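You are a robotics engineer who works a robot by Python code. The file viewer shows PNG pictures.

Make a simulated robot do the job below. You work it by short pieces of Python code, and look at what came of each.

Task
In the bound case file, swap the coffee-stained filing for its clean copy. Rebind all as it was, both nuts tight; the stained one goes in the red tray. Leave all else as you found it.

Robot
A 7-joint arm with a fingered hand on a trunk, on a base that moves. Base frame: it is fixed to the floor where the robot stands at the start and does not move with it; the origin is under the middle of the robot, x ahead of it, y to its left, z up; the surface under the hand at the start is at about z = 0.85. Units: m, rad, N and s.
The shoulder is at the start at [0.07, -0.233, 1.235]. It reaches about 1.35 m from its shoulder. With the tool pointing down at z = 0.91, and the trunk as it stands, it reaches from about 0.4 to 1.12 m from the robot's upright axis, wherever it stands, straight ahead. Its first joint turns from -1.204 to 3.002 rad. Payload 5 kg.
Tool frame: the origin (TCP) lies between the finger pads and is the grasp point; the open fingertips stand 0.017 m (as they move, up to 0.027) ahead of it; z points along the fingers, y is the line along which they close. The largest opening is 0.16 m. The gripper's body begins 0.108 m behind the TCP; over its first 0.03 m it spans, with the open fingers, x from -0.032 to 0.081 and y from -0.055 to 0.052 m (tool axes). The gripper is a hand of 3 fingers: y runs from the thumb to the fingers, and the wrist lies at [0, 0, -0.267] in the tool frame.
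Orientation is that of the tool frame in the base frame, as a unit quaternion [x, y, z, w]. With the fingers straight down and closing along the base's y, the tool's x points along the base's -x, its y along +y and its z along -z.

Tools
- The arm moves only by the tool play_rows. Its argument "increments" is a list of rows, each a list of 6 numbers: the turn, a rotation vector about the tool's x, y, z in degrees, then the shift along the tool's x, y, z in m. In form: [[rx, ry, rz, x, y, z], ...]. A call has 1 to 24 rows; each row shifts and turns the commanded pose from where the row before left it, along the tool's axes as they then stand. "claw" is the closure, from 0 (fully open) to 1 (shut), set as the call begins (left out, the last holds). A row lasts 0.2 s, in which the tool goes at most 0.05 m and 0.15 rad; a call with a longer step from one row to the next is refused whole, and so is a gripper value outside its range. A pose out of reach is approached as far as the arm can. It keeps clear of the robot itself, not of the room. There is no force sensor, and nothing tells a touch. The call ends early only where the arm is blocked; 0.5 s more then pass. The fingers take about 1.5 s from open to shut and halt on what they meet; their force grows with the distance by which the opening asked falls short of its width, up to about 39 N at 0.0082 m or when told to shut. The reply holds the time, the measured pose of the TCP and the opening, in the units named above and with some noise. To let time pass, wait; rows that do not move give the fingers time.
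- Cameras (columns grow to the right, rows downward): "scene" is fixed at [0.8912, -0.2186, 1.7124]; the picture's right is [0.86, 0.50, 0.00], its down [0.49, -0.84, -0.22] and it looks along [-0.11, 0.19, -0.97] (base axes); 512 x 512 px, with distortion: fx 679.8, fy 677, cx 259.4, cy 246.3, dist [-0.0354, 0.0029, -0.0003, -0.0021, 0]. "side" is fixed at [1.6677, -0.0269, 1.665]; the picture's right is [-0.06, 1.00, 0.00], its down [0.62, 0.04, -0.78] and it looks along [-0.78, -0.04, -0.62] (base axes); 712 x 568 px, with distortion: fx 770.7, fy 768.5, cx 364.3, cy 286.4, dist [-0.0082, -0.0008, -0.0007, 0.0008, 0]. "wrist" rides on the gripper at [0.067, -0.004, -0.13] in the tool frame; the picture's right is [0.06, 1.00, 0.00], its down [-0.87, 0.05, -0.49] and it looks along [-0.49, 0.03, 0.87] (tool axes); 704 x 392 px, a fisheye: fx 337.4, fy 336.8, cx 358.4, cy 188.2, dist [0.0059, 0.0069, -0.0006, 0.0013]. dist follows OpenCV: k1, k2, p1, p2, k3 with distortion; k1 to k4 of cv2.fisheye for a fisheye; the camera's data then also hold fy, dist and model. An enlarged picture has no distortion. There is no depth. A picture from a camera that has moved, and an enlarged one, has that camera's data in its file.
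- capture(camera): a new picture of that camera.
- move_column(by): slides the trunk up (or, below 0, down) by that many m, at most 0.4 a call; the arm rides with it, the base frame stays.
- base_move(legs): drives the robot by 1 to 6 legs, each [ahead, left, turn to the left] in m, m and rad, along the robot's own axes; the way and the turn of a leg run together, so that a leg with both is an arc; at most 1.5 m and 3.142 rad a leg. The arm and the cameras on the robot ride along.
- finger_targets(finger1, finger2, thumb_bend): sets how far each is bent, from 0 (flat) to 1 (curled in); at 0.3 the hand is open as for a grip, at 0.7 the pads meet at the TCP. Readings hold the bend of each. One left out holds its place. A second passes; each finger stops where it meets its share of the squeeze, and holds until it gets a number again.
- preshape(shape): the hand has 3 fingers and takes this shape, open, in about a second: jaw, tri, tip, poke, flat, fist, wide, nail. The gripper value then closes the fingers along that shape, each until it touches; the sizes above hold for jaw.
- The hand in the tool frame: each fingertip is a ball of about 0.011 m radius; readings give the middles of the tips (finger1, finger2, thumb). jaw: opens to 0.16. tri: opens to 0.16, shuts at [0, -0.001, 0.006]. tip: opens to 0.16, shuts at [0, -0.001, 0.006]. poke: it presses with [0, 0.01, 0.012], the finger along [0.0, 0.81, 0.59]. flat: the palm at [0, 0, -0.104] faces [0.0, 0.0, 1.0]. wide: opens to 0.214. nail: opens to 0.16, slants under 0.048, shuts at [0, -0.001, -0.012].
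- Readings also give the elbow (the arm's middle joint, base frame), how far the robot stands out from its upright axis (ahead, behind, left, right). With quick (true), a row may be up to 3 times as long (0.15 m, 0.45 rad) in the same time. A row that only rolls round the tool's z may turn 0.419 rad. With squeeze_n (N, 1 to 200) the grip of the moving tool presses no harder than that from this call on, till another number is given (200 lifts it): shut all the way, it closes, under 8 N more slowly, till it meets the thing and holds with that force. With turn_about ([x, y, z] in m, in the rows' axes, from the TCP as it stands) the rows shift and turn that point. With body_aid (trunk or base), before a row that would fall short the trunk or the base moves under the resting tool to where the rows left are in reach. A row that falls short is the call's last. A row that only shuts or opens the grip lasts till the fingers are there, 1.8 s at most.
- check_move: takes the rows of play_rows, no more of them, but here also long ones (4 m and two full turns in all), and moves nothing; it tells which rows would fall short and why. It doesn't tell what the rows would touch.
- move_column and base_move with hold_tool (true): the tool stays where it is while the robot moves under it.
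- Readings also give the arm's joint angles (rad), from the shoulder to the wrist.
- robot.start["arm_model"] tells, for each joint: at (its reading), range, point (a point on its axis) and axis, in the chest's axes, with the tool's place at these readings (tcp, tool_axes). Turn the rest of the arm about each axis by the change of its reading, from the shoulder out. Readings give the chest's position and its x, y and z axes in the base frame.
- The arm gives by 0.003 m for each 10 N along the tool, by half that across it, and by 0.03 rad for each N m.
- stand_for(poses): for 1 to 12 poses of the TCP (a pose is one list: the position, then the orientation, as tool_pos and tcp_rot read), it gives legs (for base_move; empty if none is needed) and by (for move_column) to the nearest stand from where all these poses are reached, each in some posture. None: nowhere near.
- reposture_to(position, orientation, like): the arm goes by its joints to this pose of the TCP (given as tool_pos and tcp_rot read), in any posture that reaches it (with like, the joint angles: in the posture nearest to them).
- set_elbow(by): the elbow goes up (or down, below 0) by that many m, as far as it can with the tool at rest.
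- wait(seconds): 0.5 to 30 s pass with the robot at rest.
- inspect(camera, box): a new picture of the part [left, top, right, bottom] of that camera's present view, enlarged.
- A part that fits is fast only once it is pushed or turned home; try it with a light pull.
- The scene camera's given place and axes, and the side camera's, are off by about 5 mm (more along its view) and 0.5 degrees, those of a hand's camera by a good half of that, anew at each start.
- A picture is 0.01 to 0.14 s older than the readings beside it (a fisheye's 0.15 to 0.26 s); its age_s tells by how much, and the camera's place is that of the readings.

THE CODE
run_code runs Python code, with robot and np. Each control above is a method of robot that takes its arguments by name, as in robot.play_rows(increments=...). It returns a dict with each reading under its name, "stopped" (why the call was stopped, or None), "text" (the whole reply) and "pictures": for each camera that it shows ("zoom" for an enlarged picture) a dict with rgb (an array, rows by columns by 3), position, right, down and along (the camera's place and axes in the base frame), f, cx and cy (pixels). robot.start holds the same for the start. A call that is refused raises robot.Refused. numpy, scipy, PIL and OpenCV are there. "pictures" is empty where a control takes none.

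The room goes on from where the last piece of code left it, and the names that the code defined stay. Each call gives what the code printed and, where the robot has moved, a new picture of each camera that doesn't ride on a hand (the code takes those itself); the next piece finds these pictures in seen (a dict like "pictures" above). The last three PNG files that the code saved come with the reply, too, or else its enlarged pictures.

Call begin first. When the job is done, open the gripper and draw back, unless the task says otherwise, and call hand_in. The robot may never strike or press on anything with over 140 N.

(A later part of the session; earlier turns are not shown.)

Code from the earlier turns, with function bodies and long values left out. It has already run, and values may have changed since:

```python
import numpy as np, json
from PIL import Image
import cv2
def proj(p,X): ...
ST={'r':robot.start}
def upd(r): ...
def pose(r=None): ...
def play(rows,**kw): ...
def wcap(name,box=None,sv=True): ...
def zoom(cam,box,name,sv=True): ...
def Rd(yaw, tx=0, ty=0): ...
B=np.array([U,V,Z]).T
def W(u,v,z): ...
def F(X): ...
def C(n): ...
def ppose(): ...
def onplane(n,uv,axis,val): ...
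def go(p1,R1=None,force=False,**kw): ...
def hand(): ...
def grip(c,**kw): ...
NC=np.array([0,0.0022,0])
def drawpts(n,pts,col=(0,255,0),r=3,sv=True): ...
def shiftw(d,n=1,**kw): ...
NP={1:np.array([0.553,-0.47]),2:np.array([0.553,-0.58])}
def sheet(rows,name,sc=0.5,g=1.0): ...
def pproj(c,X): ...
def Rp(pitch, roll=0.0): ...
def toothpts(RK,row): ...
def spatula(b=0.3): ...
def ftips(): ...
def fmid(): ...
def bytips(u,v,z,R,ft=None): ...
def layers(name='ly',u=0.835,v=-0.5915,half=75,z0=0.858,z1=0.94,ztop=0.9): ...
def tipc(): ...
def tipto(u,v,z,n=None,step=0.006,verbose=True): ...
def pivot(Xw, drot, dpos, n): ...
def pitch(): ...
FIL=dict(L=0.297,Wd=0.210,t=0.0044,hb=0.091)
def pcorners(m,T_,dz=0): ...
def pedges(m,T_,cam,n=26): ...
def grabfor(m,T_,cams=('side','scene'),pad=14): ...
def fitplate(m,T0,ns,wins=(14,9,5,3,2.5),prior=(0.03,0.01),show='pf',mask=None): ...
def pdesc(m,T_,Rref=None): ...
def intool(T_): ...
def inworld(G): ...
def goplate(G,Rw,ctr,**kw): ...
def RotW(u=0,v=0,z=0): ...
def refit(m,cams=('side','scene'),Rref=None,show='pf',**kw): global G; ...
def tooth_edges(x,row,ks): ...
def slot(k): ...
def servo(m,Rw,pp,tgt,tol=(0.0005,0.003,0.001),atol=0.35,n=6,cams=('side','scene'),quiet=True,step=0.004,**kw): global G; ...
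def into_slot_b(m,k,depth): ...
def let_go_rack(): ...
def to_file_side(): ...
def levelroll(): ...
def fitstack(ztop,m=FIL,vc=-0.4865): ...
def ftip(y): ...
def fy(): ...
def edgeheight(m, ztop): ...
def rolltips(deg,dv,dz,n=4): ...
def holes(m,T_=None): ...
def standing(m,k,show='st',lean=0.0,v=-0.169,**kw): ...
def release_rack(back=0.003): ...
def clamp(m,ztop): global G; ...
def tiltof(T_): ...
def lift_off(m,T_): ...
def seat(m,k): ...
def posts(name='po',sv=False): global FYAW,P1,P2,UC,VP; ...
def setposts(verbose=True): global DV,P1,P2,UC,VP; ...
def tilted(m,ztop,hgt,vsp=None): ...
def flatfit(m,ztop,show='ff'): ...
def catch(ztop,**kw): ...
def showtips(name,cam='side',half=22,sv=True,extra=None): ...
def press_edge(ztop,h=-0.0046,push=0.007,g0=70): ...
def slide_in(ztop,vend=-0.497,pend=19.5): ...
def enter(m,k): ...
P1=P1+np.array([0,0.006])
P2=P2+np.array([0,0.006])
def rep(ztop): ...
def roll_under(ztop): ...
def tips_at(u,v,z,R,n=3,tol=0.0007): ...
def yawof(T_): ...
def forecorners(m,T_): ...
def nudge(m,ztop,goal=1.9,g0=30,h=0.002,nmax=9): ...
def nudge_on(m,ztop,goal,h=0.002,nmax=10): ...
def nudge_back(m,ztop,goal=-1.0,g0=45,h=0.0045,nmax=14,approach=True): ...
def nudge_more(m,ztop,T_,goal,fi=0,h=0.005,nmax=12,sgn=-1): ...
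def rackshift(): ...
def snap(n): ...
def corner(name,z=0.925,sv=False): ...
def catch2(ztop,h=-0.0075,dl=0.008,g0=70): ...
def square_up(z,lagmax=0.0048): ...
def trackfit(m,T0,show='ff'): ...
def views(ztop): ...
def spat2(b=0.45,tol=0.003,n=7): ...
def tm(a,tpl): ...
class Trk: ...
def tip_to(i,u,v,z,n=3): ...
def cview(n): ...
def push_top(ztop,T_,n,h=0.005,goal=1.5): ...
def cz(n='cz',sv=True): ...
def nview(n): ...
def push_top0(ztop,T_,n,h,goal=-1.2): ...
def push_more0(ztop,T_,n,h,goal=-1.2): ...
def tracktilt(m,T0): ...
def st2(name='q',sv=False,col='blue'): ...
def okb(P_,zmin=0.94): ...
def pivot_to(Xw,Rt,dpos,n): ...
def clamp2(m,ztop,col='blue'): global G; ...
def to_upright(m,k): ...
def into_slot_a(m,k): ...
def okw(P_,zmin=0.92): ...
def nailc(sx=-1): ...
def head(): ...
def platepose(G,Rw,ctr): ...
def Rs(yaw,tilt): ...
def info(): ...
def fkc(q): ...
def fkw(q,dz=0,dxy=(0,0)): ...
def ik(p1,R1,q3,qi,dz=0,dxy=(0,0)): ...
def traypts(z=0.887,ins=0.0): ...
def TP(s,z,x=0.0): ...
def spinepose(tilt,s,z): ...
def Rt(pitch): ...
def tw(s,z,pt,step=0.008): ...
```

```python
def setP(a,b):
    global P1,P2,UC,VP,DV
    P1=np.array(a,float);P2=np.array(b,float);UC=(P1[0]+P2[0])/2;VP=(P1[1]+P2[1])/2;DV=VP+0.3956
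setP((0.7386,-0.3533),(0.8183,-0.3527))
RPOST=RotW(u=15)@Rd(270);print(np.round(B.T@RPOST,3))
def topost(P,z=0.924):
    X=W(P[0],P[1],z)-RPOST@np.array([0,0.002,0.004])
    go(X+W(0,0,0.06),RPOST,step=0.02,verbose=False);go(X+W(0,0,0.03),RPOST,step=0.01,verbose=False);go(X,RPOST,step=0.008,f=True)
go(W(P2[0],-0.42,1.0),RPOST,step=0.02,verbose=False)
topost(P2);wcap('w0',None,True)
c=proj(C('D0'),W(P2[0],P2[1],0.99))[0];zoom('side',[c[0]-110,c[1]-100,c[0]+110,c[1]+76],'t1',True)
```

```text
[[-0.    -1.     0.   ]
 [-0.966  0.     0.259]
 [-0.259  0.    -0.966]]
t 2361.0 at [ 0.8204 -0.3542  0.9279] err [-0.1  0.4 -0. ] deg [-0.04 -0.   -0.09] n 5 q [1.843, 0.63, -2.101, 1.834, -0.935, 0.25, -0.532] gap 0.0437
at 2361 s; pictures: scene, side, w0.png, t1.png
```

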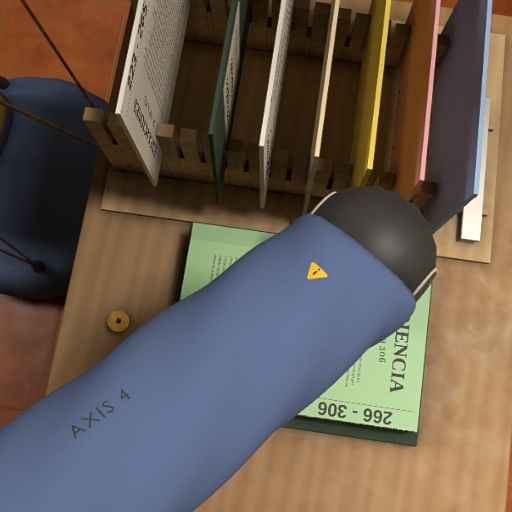

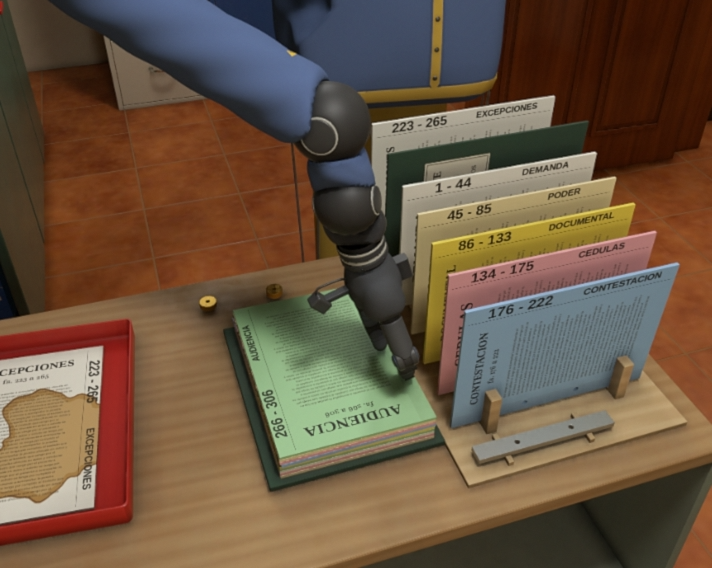

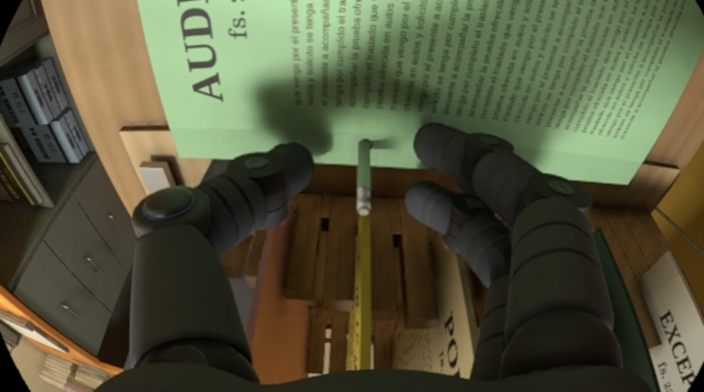

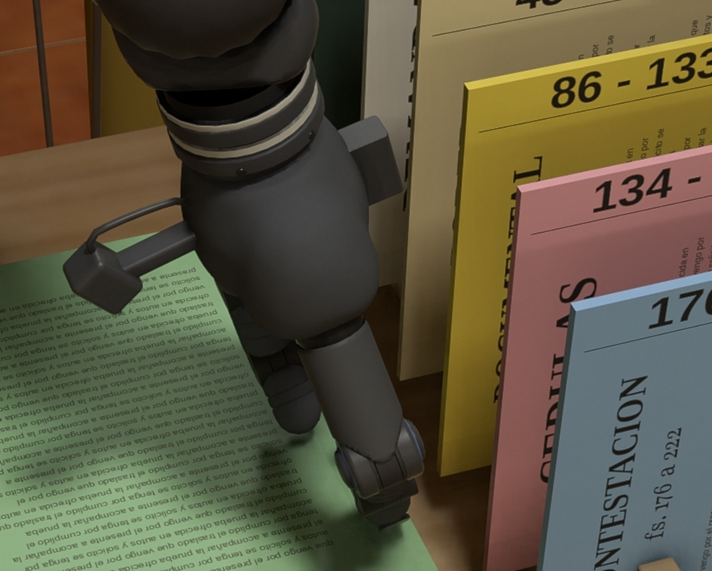

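```python
def filefit(T0,show='ff',cams=('side',)):
    T_,info=fitplate(FIL,T0,grabfor(FIL,T0,cams),show=show,wins=(14,9,5,3,2.5),prior=(0.03,0.01));print(info,pdesc(FIL,T_));return T_
def nearcorners():
    # near short edge of the top sheet in the side camera, on its plane
    return None
T7=filefit((B,W(UC,VP-0.091,0.9015)))
grip(1.0,squeeze_n=25)
p0=F(pose()[0])
for i in range(4):
    shiftw([0,-0.005,0],3);T7=filefit(T7);print('  tool',np.round((F(pose()[0])-p0)*1e3,1),ST['r'].get('stopped'),ST['r']['fingertips'])
wcap('w0',None,True)
```

```text
inl 124/133 rms 0.50 ctr [ 0.7763 -0.4421  0.9004] rot(u,v,z) [-0.01 -0.    0.29] holes [ 0.7758 -0.3511  0.9004]
jaw gap 0.0002 bend [0.74, 0.75, 0.71] tips [[0.0152, 0.002, 0.002], [-0.0148, -0.0012, 0.0013], [0.0, -0.0083, 0.0029]]
inl 131/137 rms 0.48 ctr [ 0.7756 -0.4425  0.9002] rot(u,v,z) [-0.11  0.01  0.47] holes [ 0.7748 -0.3515  0.9   ]
  tool [-2.8 -0.8  0.9] None [[0.0148, 0.0008, 0.0027], [-0.0147, -0.002, 0.0007], [0.0, -0.0094, 0.0036]]
inl 132/137 rms 0.48 ctr [ 0.7738 -0.445   0.8999] rot(u,v,z) [-0.06 -0.    0.63] holes [ 0.7728 -0.354   0.8998]
  tool [-2.9 -5.3  1.1] None [[0.0148, 0.0008, 0.0027], [-0.0142, -0.0016, 0.0017], [-0.0001, -0.0081, 0.0026]]
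inl 136/137 rms 0.49 ctr [ 0.7728 -0.4492  0.9001] rot(u,v,z) [-0.06 -0.01  0.58] holes [ 0.7719 -0.3582  0.9001]
  tool [ -3.5 -10.2   1.8] None [[0.0154, 0.0015, 0.003], [-0.015, -0.001, 0.002], [0.0003, -0.0073, 0.0036]]
inl 132/137 rms 0.56 ctr [ 0.7904 -0.4568  0.9203] rot(u,v,z) [ 0.19 -1.48  0.27] holes [ 0.79   -0.3658  0.9206]
  tool [ -1.5 -14.7   2.9] None [[0.015, -0.0064, 0.0003], [-0.0149, -0.0002, 0.0034], [0.0, -0.0028, 0.0018]]
at 2370 s; pictures: scene, side, ff.png, w0.png
```

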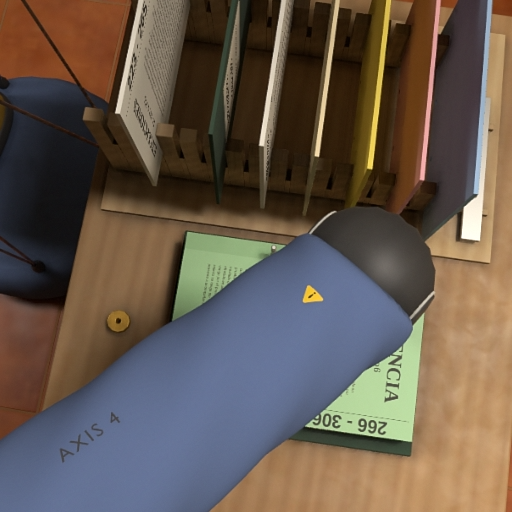

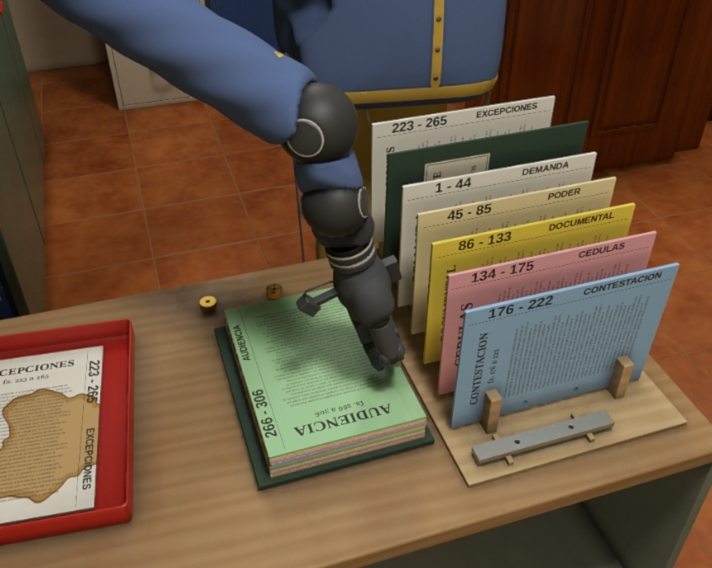

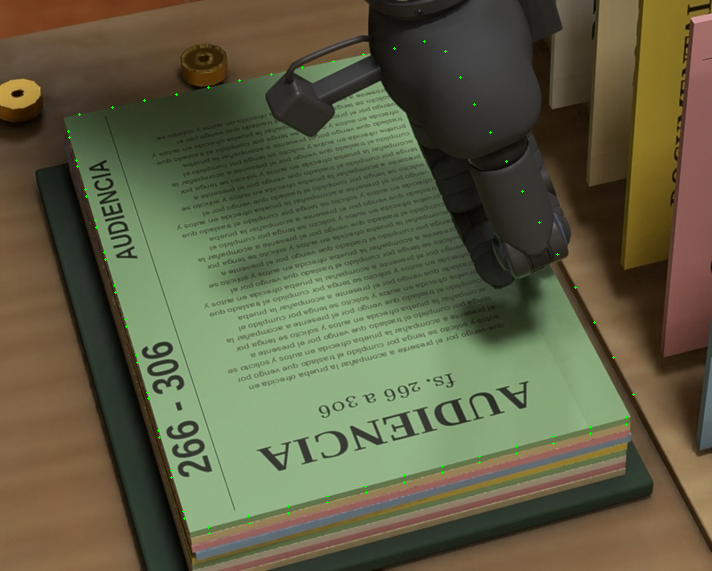

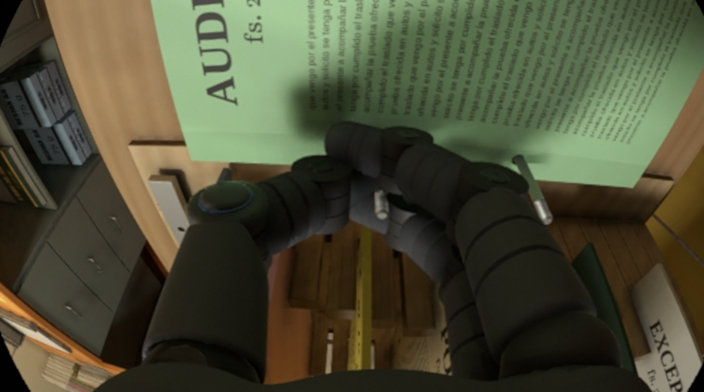

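```python
grip(0.97)
T7=filefit((B,W(UC-0.004,VP-0.091-0.012,0.9015)),cams=('side','scene'))
for i in range(3):
    q0_=F(pose()[0]);shiftw([0,-0.005,0],3);d=F(pose()[0])-q0_
    T7=filefit((T7[0],T7[1]+W(0,-0.005,0)),cams=('side','scene'));print('  tool',np.round((F(pose()[0])-p0)*1e3,1),ST['r'].get('stopped'),ST['r']['fingertips'])
wcap('w0',None,True)
```

```text
jaw gap 0.0043 bend [0.69, 0.68, 0.69] tips [[0.0147, 0.0116, 0.0057], [-0.0146, 0.0144, 0.0065], [0.0002, -0.0151, 0.0055]]
inl 183/196 rms 0.44 ctr [ 0.7726 -0.4551  0.9017] rot(u,v,z) [-0.05 -0.13  0.38] holes [ 0.772  -0.3641  0.9016]
inl 159/178 rms 0.48 ctr [ 0.7727 -0.4598  0.9017] rot(u,v,z) [ 0.1  -0.12  0.35] holes [ 0.7722 -0.3688  0.9019]
  tool [ -4.4 -20.6   0.9] None [[0.0147, 0.0116, 0.0057], [-0.0146, 0.0144, 0.0065], [0.0002, -0.0151, 0.0055]]
inl 157/177 rms 0.45 ctr [ 0.7727 -0.4598  0.9018] rot(u,v,z) [ 0.06 -0.12  0.39] holes [ 0.7721 -0.3688  0.9019]
  tool [ -7.5 -29.5   0.2] None [[0.0147, 0.0116, 0.0057], [-0.0146, 0.0144, 0.0065], [0.0002, -0.0151, 0.0055]]
inl 165/177 rms 0.48 ctr [ 0.7728 -0.4598  0.9019] rot(u,v,z) [ 0.1  -0.11  0.39] holes [ 0.7721 -0.3688  0.902 ]
  tool [ -7.  -34.9   0.6] None [[0.0147, 0.0116, 0.0057], [-0.0155, 0.0104, 0.0053], [0.0002, -0.0151, 0.0055]]
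at 2376 s; pictures: scene, side, ff.png, w0.png
```

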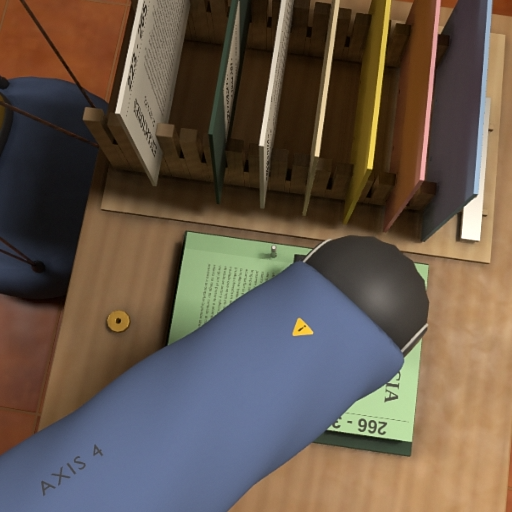

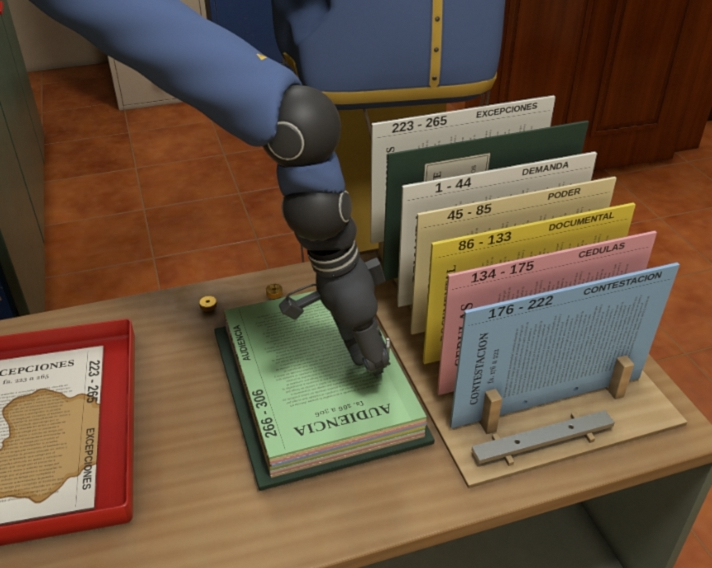

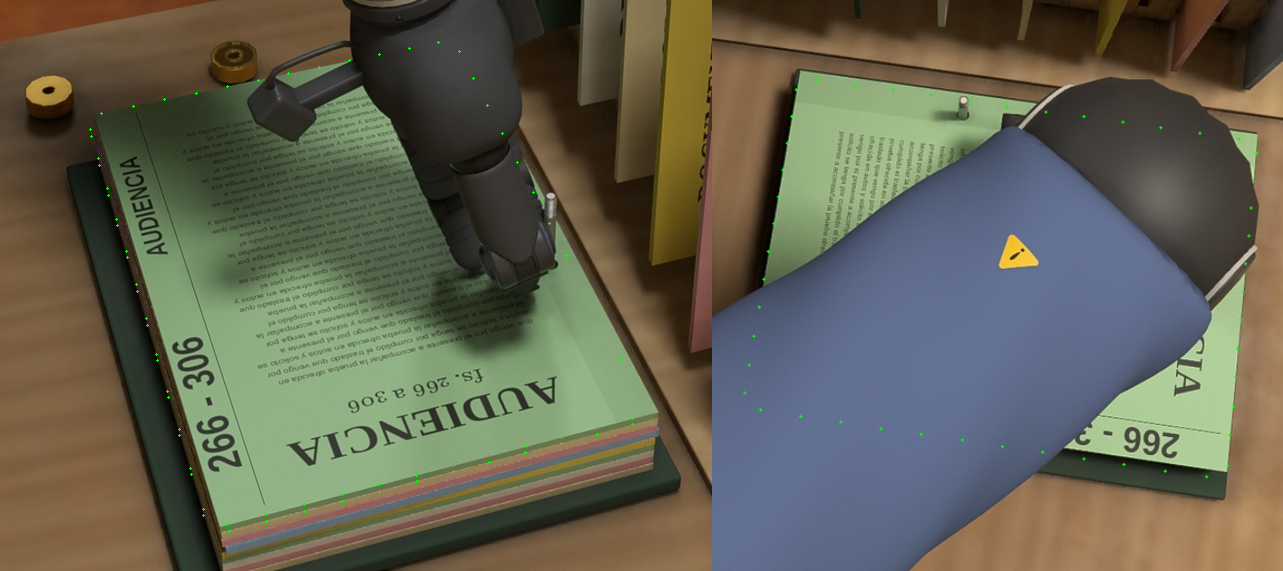

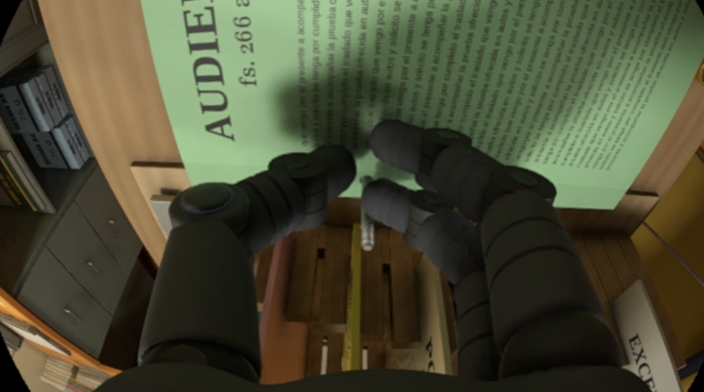

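```python
grip(0.72);shiftw([0,0,0.07],5);go(W(0.70,-0.60,1.03),RPOST,verbose=False)
setP((0.7326,-0.3645),(0.8123,-0.364));setposts()
def topost(P,z=0.924,y=0.007):
    X=W(P[0],P[1],z)-RPOST@np.array([0,y,0.004])
    go(X+W(0,0,0.06),RPOST,step=0.025,verbose=False);go(X+W(0,0,0.03),RPOST,step=0.01,verbose=False);go(X,RPOST,step=0.008,f=True)
def post_side(P,name='ps'):
    c=proj(C('D0'),W(P[0],P[1],0.94))[0];zoom('side',[c[0]-40,c[1]-32,c[0]+40,c[1]+32],name,False);return drawpts(name,[W(P[0],P[1],0.950)],r=2,sv=False)
def boardcorner():
    # near fore corner of the top sheet
    c=proj(C('D0'),W(UC+0.1485,VP-0.21,0.90))[0];zoom('side',[c[0]-45,c[1]-36,c[0]+45,c[1]+36],'bc',False)
    a=np.asarray(C('bc')['rgb']).astype(int);r,g,b=a[...,0],a[...,1],a[...,2]
    m=cv2.morphologyEx(((g>135)&(g>r*1.12)&(g>b*1.15)).astype(np.uint8),cv2.MORPH_OPEN,np.ones((5,5),np.uint8))
    ys,xs=np.nonzero(m);k=np.argmax(ys-0.55*xs);return onplane('bc',(xs[k],ys[k]),2,0.9015)
c0=boardcorner();print(c0)
topost(P2)
grip(1.0,squeeze_n=25)
p0=F(pose()[0])
for i in range(4):
    shiftw([0.001,-0.005,0],3);c=boardcorner();print(np.round((c-c0)*1e3,1),'  tool',np.round((F(pose()[0])-p0)*1e3,1),ST['r'].get('stopped'),ST['r']['fingertips'])
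wcap('w0',None,True)
```

```text
jaw gap 0.0437 bend [0.59, 0.59, 0.59] tips [[0.0153, 0.0326, 0.0057], [-0.0146, 0.0331, 0.0059], [-0.0003, -0.0341, 0.0049]]
posts [[0.7325, -0.3659, 0.95], [0.8122, -0.3653, 0.95]] dist 0.0796991043560921
[ 0.9214 -0.5587  0.9015]
t 2385.1 at [ 0.8217 -0.3663  0.9953] err [-2.5 -0.1 -7.4] deg [-0.24 -0.06 -0.04] q [1.93, 0.66, -2.075, 1.85, -0.997, 0.332, -0.529] gap 0.0438
t 2394.2 at [ 0.8194 -0.3658  0.9283] err [-0.2 -0.5 -0.4] deg [0.19 0.07 0.09] n 5 q [1.841, 0.648, -2.1, 1.834, -0.946, 0.25, -0.55] gap 0.0438
jaw gap 0.0001 bend [0.72, 0.73, 0.7] tips [[0.0149, 0.0046, 0.0039], [-0.0147, 0.0021, 0.0023], [-0.0002, -0.0051, 0.0031]]
[0.2 0.1 0. ]   tool [-0.1 -0.8  1.5] None [[0.0149, 0.0051, 0.0043], [-0.0145, 0.0017, 0.003], [0.0001, -0.0042, 0.0026]]
[-1.1 -4.1 -0. ]   tool [ 3.4 -5.2  1.2] None [[0.015, -0.0081, -0.0016], [-0.0152, 0.0031, 0.0042], [0.0003, 0.0006, 0.0017]]
[-3.  -8.5 -0. ]   tool [ 2.2 -8.8  0. ] None [[0.0151, -0.0096, -0.0011], [-0.0155, 0.0027, 0.005], [0.0006, 0.0022, 0.0011]]
[ -4.6 -13.9   0. ]   tool [  4.4 -14.8   1.9] None [[0.0148, -0.0078, -0.0002], [-0.0152, 0.0078, 0.008], [-0.0006, 0.0041, 0.001]]
at 2403 s; pictures: scene, side, w0.png
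```

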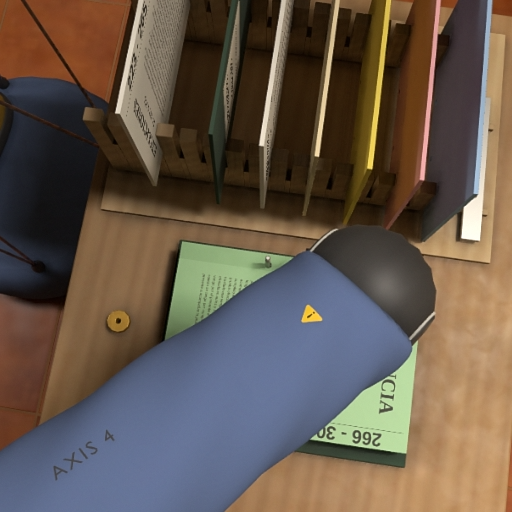

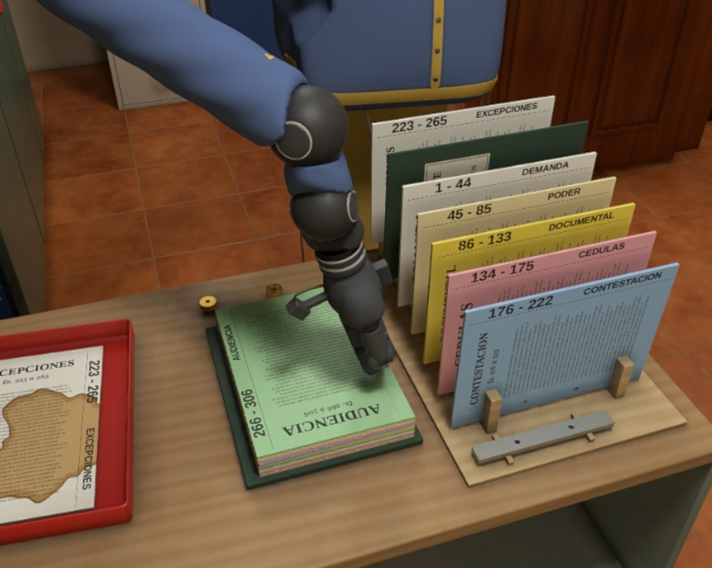

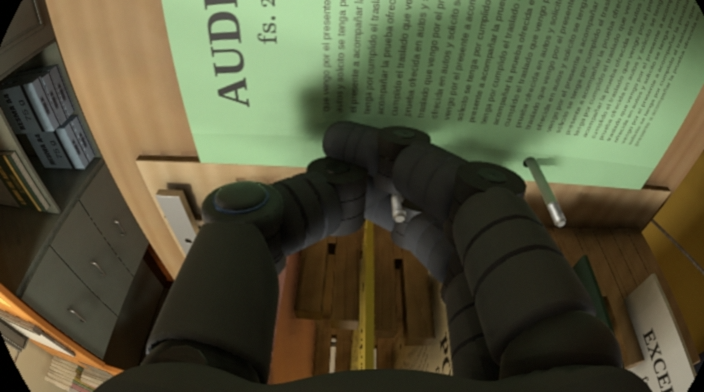

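```python
shiftw([0,0.004,0],2);grip(0.72);shiftw([0,0,0.07],5);go(W(0.70,-0.61,1.03),RPOST,verbose=False)
setP((0.7315,-0.3765),(0.8112,-0.3775));setposts()
c0=boardcorner();print(c0)
need=-0.3956-P1[1];print('need',need)
topost(P1,y=0.005)
grip(1.0,squeeze_n=25)
p0=F(pose()[0])
for i in range(6):
    shiftw([0.0007,-0.004,0],3);c=boardcorner();d=F(pose()[0])-p0;print(np.round((c-c0)*1e3,1),'  tool',np.round(d*1e3,1),ST['r'].get('stopped'),ST['r']['fingertips'])
    if d[1]<need-0.001:break
shiftw([0,0.004,0],2);grip(0.72);shiftw([0,0,0.07],5);go(W(0.70,-0.63,1.03),RPOST,verbose=False)
setP(P1+[0,need],P2+[0,need+0.003]);setposts()
```

```text
jaw gap 0.0444 bend [0.59, 0.59, 0.59] tips [[0.015, 0.0323, 0.0057], [-0.015, 0.0326, 0.0075], [0.0, -0.0349, 0.0053]]
posts [[0.7277, -0.3792, 0.95], [0.8073, -0.379, 0.95]] dist 0.07963174301761056
[ 0.9166 -0.5726  0.9015]
need -0.016396164181222306
t 2422.5 at [ 0.7336 -0.3803  0.9288] err [-0.9  0.1 -0.9] deg [0.06 0.02 0.01] n 5 q [1.843, 0.775, -2.075, 2.032, -0.983, 0.162, -0.506] gap 0.0446
jaw gap 0.0001 bend [0.73, 0.74, 0.71] tips [[0.0142, 0.0029, 0.0046], [-0.0148, -0.001, 0.004], [0.0003, -0.0059, 0.0029]]
[0. 0. 0.]   tool [-1.4  0.7  0.1] None [[0.0142, 0.0029, 0.0046], [-0.0148, -0.001, 0.004], [0.0003, -0.0059, 0.0029]]
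[-0.1 -0.9  0. ]   tool [ 1.5 -4.9  1.3] None [[0.0143, -0.009, -0.0006], [-0.0147, 0.0009, 0.0061], [0.0002, 0.0004, 0.0018]]
[-0.3 -1.5  0. ]   tool [ 1.9 -9.3  2.5] None [[0.0147, -0.0102, -0.0011], [-0.0147, 0.0123, 0.0106], [0.0, 0.0029, -0.0007]]
[ 0.1 -2.7  0. ]   tool [  1.2 -11.    0.7] None [[0.0147, -0.0119, -0.0012], [-0.015, 0.0058, 0.0083], [0.0002, 0.0046, -0.0014]]
[ 0.9 -5.3  0. ]   tool [  1.7 -14.4   1.1] None [[0.0151, -0.0113, -0.0024], [-0.0144, 0.0046, 0.0071], [0.0002, 0.0046, -0.0014]]
[ 1.7 -8.   0. ]   tool [  2.5 -19.7   0.3] None [[0.016, -0.0127, -0.0021], [-0.0146, 0.0066, 0.0076], [0.0005, 0.0046, -0.0011]]
jaw gap 0.0452 bend [0.59, 0.59, 0.59] tips [[0.0157, 0.0319, 0.0059], [-0.0154, 0.033, 0.0053], [0.0007, -0.0339, 0.0048]]
posts [[0.7185, -0.3987, 0.95], [0.798, -0.3937, 0.95]] dist 0.07968421820980907
at 2441 s; pictures: scene, side, 7879_zoom.png, 7892_zoom.png, 7893_zoom.png
```

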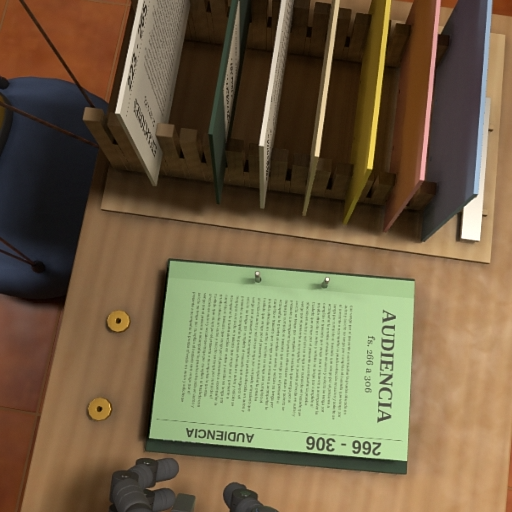

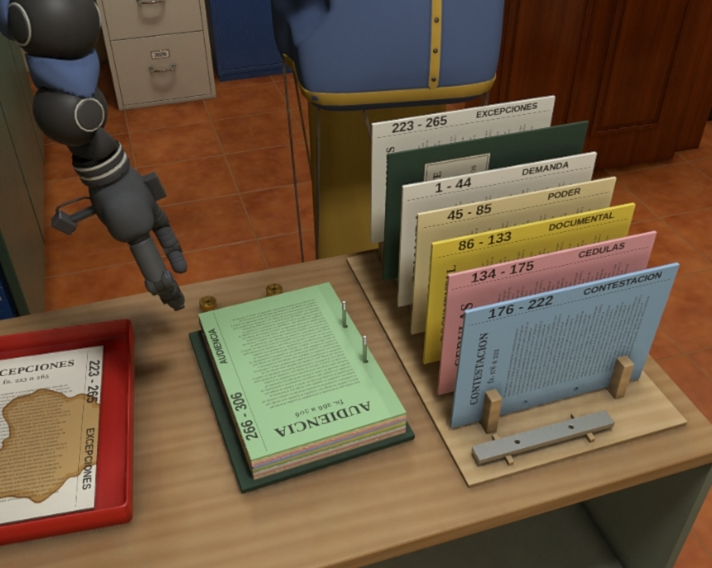

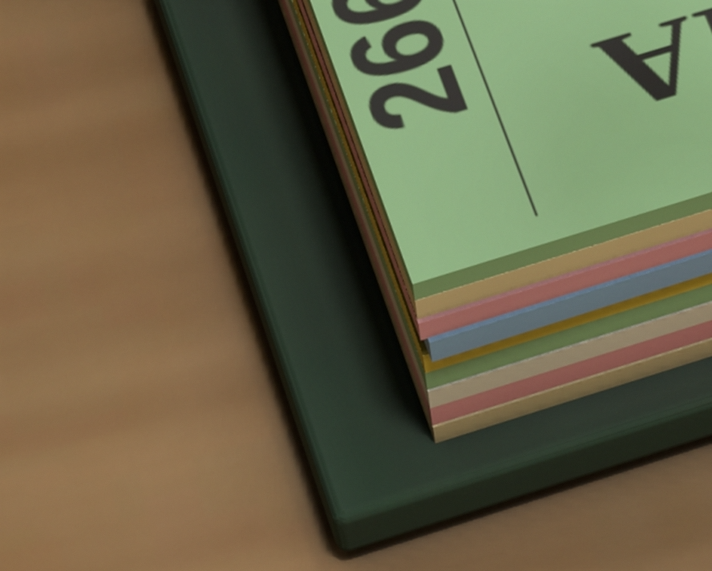

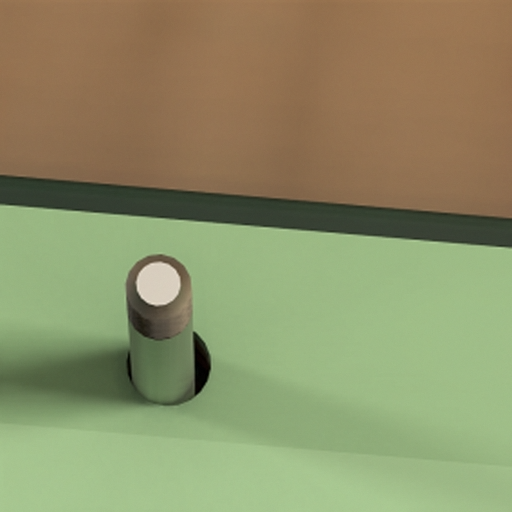

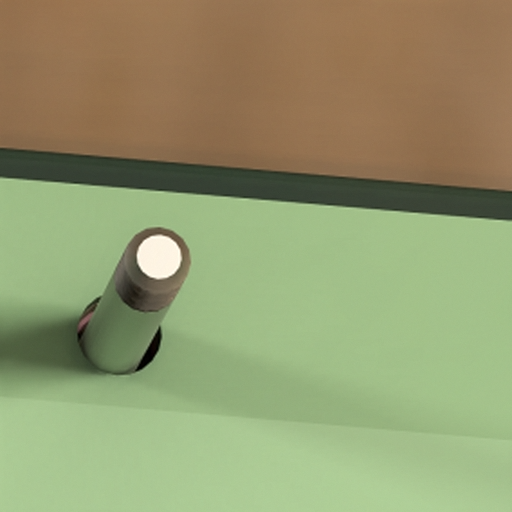

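```python
RPOST=RotW(u=7)@Rd(180)
go(W(0.78,-0.47,1.02),RPOST,verbose=False)
topost(P2,z=0.927,y=0.008)
c0=boardcorner();print(c0)
grip(1.0,squeeze_n=25)
p0=F(pose()[0])
for i in range(7):
    shiftw([0.004,-0.0009,0],3);c=boardcorner();d=F(pose()[0])-p0;print(np.round((c-c0)*1e3,1),'  tool',np.round(d*1e3,1),ST['r'].get('stopped'),ST['r']['fingertips'])
    if d[0]>0.0155:break
shiftw([-0.003,0,0],2);grip(0.72);shiftw([0,0,0.07],5);go(W(0.70,-0.63,1.05),RPOST,verbose=False)
setP(P1+[0.011,0.003],P2+[0.011,0]);setposts()
```

```text
t 2456.3 at [ 0.7984 -0.4019  0.9299] err [-0.3 -0.2  0.1] deg [0.16 0.05 0.09] n 5 q [1.805, 0.675, -2.007, 1.873, -1.143, 0.147, 1.012] gap 0.0452
[ 0.9181 -0.5806  0.9015]
jaw gap 0.0 bend [0.73, 0.73, 0.71] tips [[0.0152, 0.0011, 0.0026], [-0.0147, 0.0043, 0.0046], [0.0006, -0.0016, 0.0024]]
[0.2 0.1 0. ]   tool [ 3.5 -1.7 -0.7] None [[0.0152, 0.0011, 0.0026], [-0.015, 0.0032, 0.0035], [0.0006, -0.0016, 0.0024]]
[0.2 0.1 0. ]   tool [ 5.3 -0.6 -0.7] None [[0.0152, 0.0011, 0.0026], [-0.015, 0.0032, 0.0035], [0.0006, -0.0016, 0.0024]]
[ 0.7 -0.3  0. ]   tool [ 6.9 -2.  -2. ] None [[0.0149, -0.0007, 0.0045], [-0.015, 0.0003, 0.0028], [-0.0004, 0.0013, 0.0003]]
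[ 2.1 -1.6  0. ]   tool [11.5 -3.9 -0.4] None [[0.0147, -0.0004, 0.0026], [-0.0155, -0.0028, 0.0006], [0.0002, 0.0018, -0.0001]]
[ 3.4 -2.6  0. ]   tool [14.9 -3.  -1.3] None [[0.0153, -0.0003, 0.0037], [-0.0144, -0.0085, -0.0009], [-0.0005, 0.0035, -0.0006]]
[ 5.3 -3.6  0. ]   tool [19.8 -6.4 -0.2] None [[0.0154, -0.0078, 0.001], [-0.0149, -0.01, -0.0012], [-0.0001, 0.0068, 0.0006]]
jaw gap 0.0451 bend [0.59, 0.59, 0.59] tips [[0.0147, 0.0329, 0.0068], [-0.0145, 0.0327, 0.0062], [0.0, -0.0341, 0.0056]]
posts [[0.7326, -0.3939, 0.95], [0.8122, -0.3924, 0.95]] dist 0.07967007659608476
at 2477 s; pictures: scene, side, 7954_zoom.png, 7967_zoom.png, 7968_zoom.png
```

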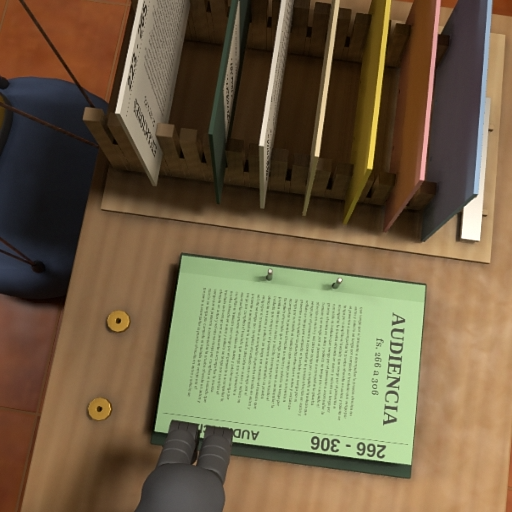

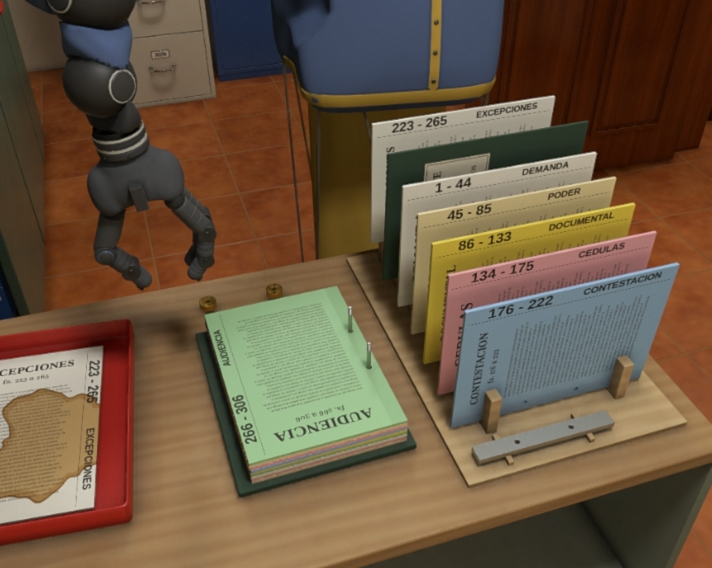

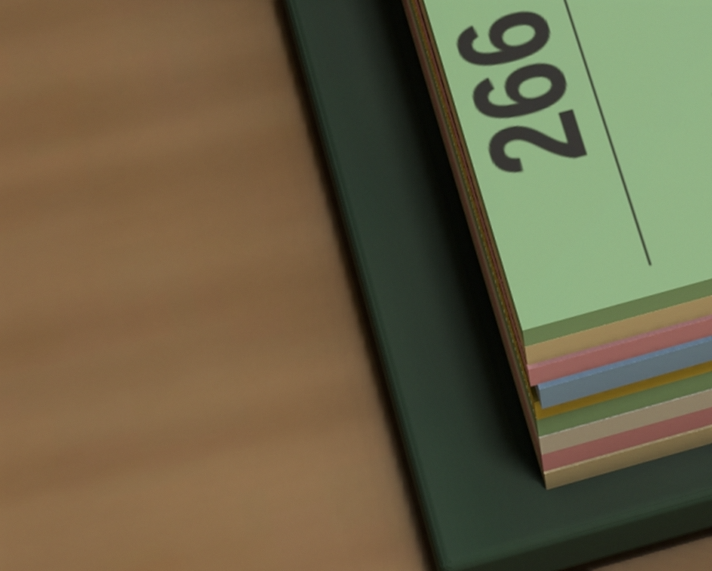

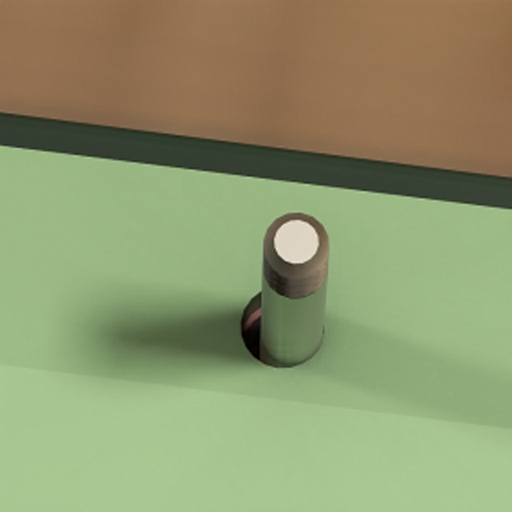

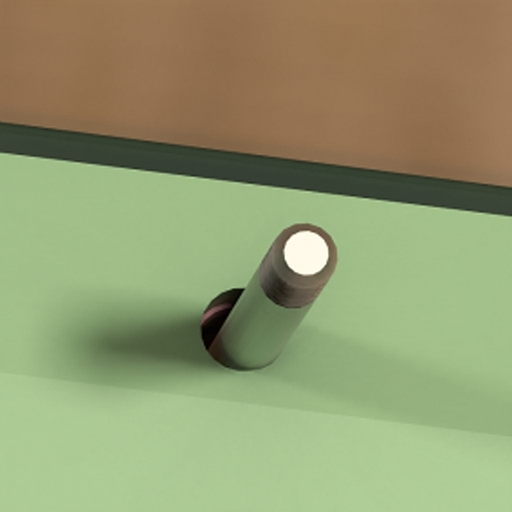

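```python
go(W(0.76,-0.56,1.08),Rd(270),verbose=False);go(W(0.78,-0.56,1.08),Rd(360),verbose=False)
go(W(0.80,-0.55,1.10),Rp(51),verbose=False)
play([[0]*6],squeeze_n=10)
spat2(0.45,tol=0.003,n=3)
outs=[]
for b in [0.55,0.63,0.72,1.0]:
    upd(robot.finger_targets(thumb_bend=b));hand()
    p,R=ppose();c=proj(C('D0'),p+R@np.array([0,-0.02,-0.04]))[0];zoom('side',[c[0]-75,c[1]-60,c[0]+75,c[1]+60],'h',False);cm=C('h')
    # rectify to the tool's y-z plane (x=0), 3 px per mm
    ys=np.arange(-0.10,0.07,1/3000);zs=np.arange(-0.13,0.04,1/3000);Y,Zz=np.meshgrid(ys,zs)
    X=p+np.stack([0*Y,Y,Zz],-1).reshape(-1,3)@R.T;q=pproj(cm,X).reshape(Y.shape+(2,)).astype(np.float32)
    im=cv2.remap(np.asarray(cm['rgb']),q[...,0],q[...,1],cv2.INTER_LINEAR);im=((im/255.)**0.6*255).astype(np.uint8)
    for yy in np.arange(-0.10,0.07,0.02):cv2.line(im,(int((yy+0.10)*3000),0),(int((yy+0.10)*3000),510),(0,255,0) if abs(yy)<1e-6 else (255,255,0),1)
    for zz in np.arange(-0.12,0.04,0.02):cv2.line(im,(0,int((zz+0.13)*3000)),(510,int((zz+0.13)*3000)),(0,255,0) if abs(zz)<1e-6 else (255,255,0),1)
    outs.append(im)
print(np.round(R.T@(p-cm['position'])/np.linalg.norm(p-cm['position']),3))
Image.fromarray(np.vstack([np.hstack(outs[:2]),np.hstack(outs[2:])])).save('hh.png')
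```

```text
fingers [0.0177 0.017 ]
fingers gap 0.009 bend [0.62, 0.63, 0.7] tips [[0.015, 0.0153, 0.0182], [-0.0153, 0.0142, 0.0179], [-0.0001, -0.0024, 0.0115]]
fingers gap 0.0225 bend [0.62, 0.63, 0.35] tips [[0.015, 0.0153, 0.0182], [-0.0153, 0.0142, 0.0179], [0.0004, -0.0181, 0.012]]
fingers gap 0.024 bend [0.62, 0.63, 0.36] tips [[0.015, 0.0153, 0.0182], [-0.0153, 0.0142, 0.0179], [0.0, -0.0192, 0.0103]]
fingers gap 0.012 bend [0.62, 0.63, 0.73] tips [[0.015, 0.0153, 0.0182], [-0.0153, 0.0142, 0.0179], [0.0001, 0.0052, -0.0028]]
[-0.79   0.306  0.531]
at 2495 s; pictures: scene, side, hh.png
```

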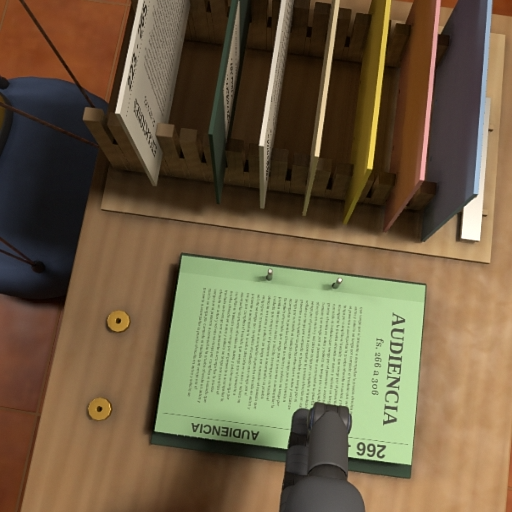

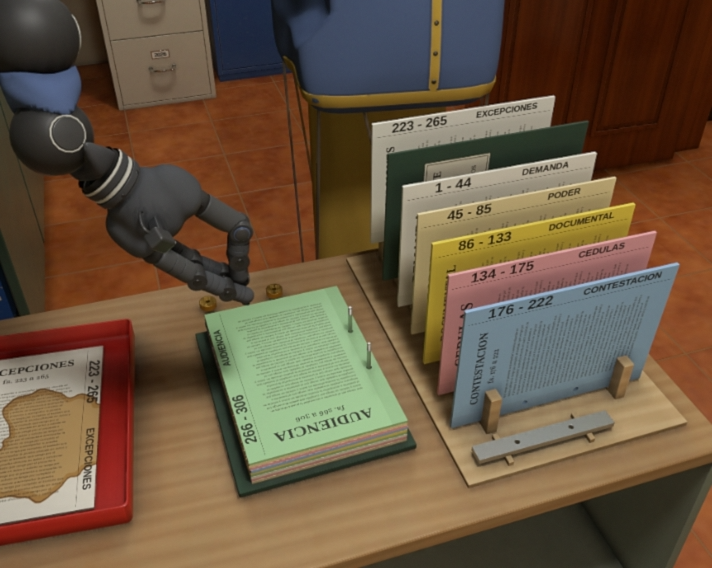

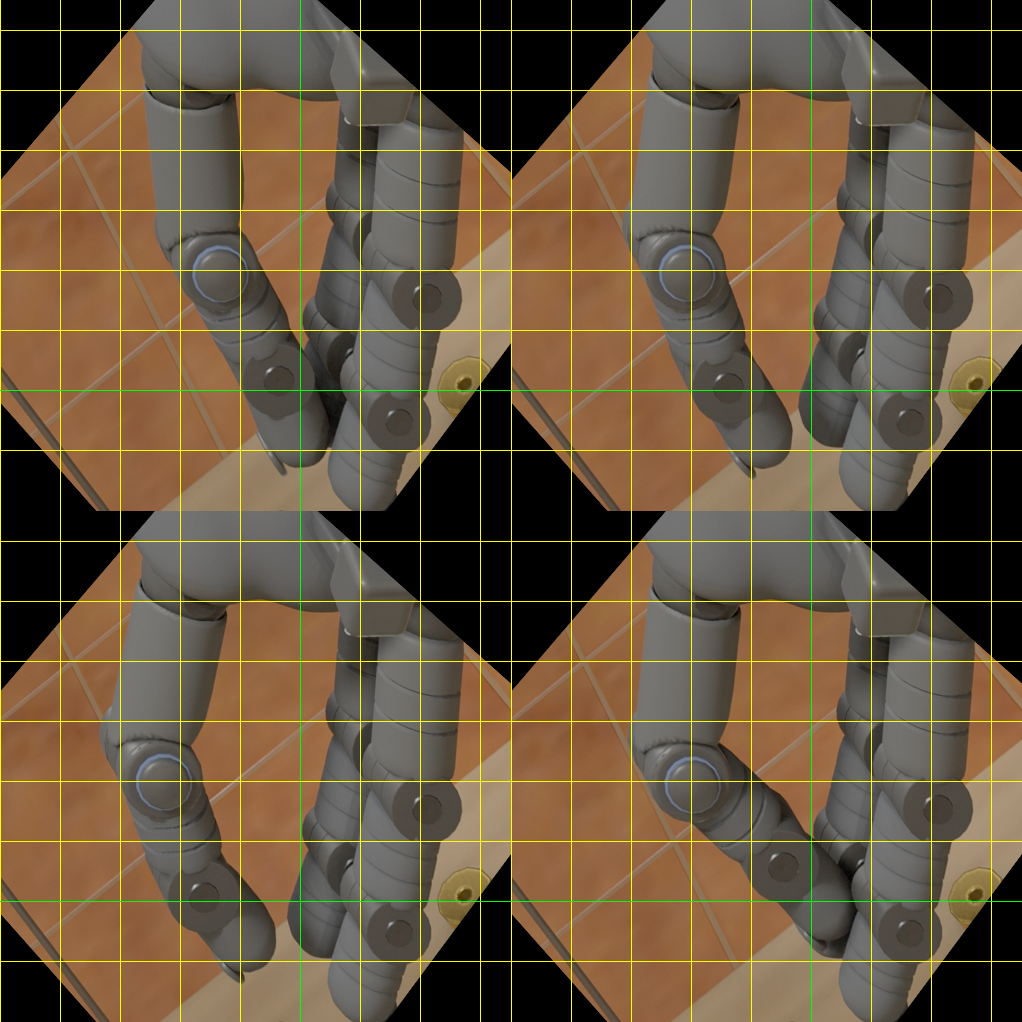

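```python
def rect(name='h'):
    p,R=ppose();c=proj(C('D0'),p+R@np.array([0,-0.02,-0.04]))[0];zoom('side',[c[0]-75,c[1]-60,c[0]+75,c[1]+60],'h',False);cm=C('h')
    ys=np.arange(-0.10,0.07,1/3000);zs=np.arange(-0.13,0.04,1/3000);Y,Zz=np.meshgrid(ys,zs)
    X=p+np.stack([0*Y,Y,Zz],-1).reshape(-1,3)@R.T;q=pproj(cm,X).reshape(Y.shape+(2,)).astype(np.float32)
    im=cv2.remap(np.asarray(cm['rgb']),q[...,0],q[...,1],cv2.INTER_LINEAR);im=((im/255.)**0.6*255).astype(np.uint8)
    for yy in np.arange(-0.10,0.07,0.02):cv2.line(im,(int((yy+0.10)*3000),0),(int((yy+0.10)*3000),510),(0,255,0) if abs(yy)<1e-6 else (255,255,0),1)
    for zz in np.arange(-0.12,0.04,0.02):cv2.line(im,(0,int((zz+0.13)*3000)),(510,int((zz+0.13)*3000)),(0,255,0) if abs(zz)<1e-6 else (255,255,0),1)
    return im
outs=[]
play([[0]*6],squeeze_n=200)
spat2(0.45,tol=0.003,n=3);hand()
upd(robot.finger_targets(thumb_bend=0.60));upd(robot.wait(seconds=1));hand();outs.append(rect())
play([[0]*6],squeeze_n=9)
upd(robot.finger_targets(thumb_bend=1.0));hand();upd(robot.wait(seconds=1.5));hand();outs.append(rect())
play([[0]*6],squeeze_n=25);upd(robot.wait(seconds=1.5));hand();outs.append(rect())
upd(robot.finger_targets(thumb_bend=1.0));upd(robot.wait(seconds=1.0));hand();outs.append(rect())
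Image.fromarray(np.vstack([np.hstack(outs[:2]),np.hstack(outs[2:])])).save('hh.png')
q0=np.array(ST['r']['joint angles'])
for z in [1.10,1.16,1.20]:
    for v in [-0.162,-0.5]:
        qq,e=ik(W(0.583,v,z),Rd(270),-2.1,np.array([2.2,0.5,-2.1,2.0,-1.2,0.4,-0.6]));print(z,v,np.round(qq,2),round(e,3),np.round(F(fkw(qq)[2][3]),2))
```

```text
fingers [0.0149 0.0119]
fingers gap 0.0589 bend [0.61, 0.64, 0.39] tips [[0.0146, 0.0149, 0.0178], [-0.0147, 0.0119, 0.0173], [0.0002, -0.0568, 0.0057]]
fingers gap 0.0345 bend [0.61, 0.64, 0.61] tips [[0.0146, 0.0149, 0.0178], [-0.0147, 0.0119, 0.0173], [-0.0003, -0.0301, 0.0034]]
fingers gap 0.0223 bend [0.61, 0.64, 0.73] tips [[0.0146, 0.0149, 0.0178], [-0.0147, 0.0119, 0.0173], [-0.0002, 0.0035, -0.0137]]
fingers gap 0.0223 bend [0.59, 0.63, 0.82] tips [[0.0154, 0.019, 0.0191], [-0.0149, 0.0132, 0.0177], [-0.0002, 0.009, -0.0121]]
fingers gap 0.0219 bend [0.56, 0.6, 0.94] tips [[0.015, 0.0272, 0.0208], [-0.0152, 0.0203, 0.0185], [-0.0001, 0.0175, -0.0123]]
fingers gap 0.0217 bend [0.56, 0.6, 0.95] tips [[0.015, 0.0272, 0.0208], [-0.0152, 0.0203, 0.0185], [-0.0001, 0.0175, -0.0123]]
1.1 -0.162 [ 2.37  0.22 -2.1   2.34 -0.82  0.36  0.31] 0.0 [ 0.51 -0.51  1.71]
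1.1 -0.5 [ 2.26  0.98 -2.1   2.36 -1.36  0.3  -0.43] 0.0 [ 0.33 -0.84  1.53]
1.16 -0.162 [ 2.49  0.24 -2.1   2.32 -0.77  0.49  0.3 ] 0.0 [ 0.46 -0.51  1.76]
1.16 -0.5 [ 2.38  0.96 -2.1   2.34 -1.39  0.42 -0.45] 0.0 [ 0.31 -0.83  1.57]
1.2 -0.162 [ 2.57  0.25 -2.1   2.3  -0.75  0.58  0.29] 0.0 [ 0.42 -0.51  1.78]
1.2 -0.5 [ 2.45  0.95 -2.1   2.31 -1.41  0.5  -0.47] 0.0 [ 0.29 -0.82  1.59]
at 2509 s; pictures: scene, side, hh.png
```

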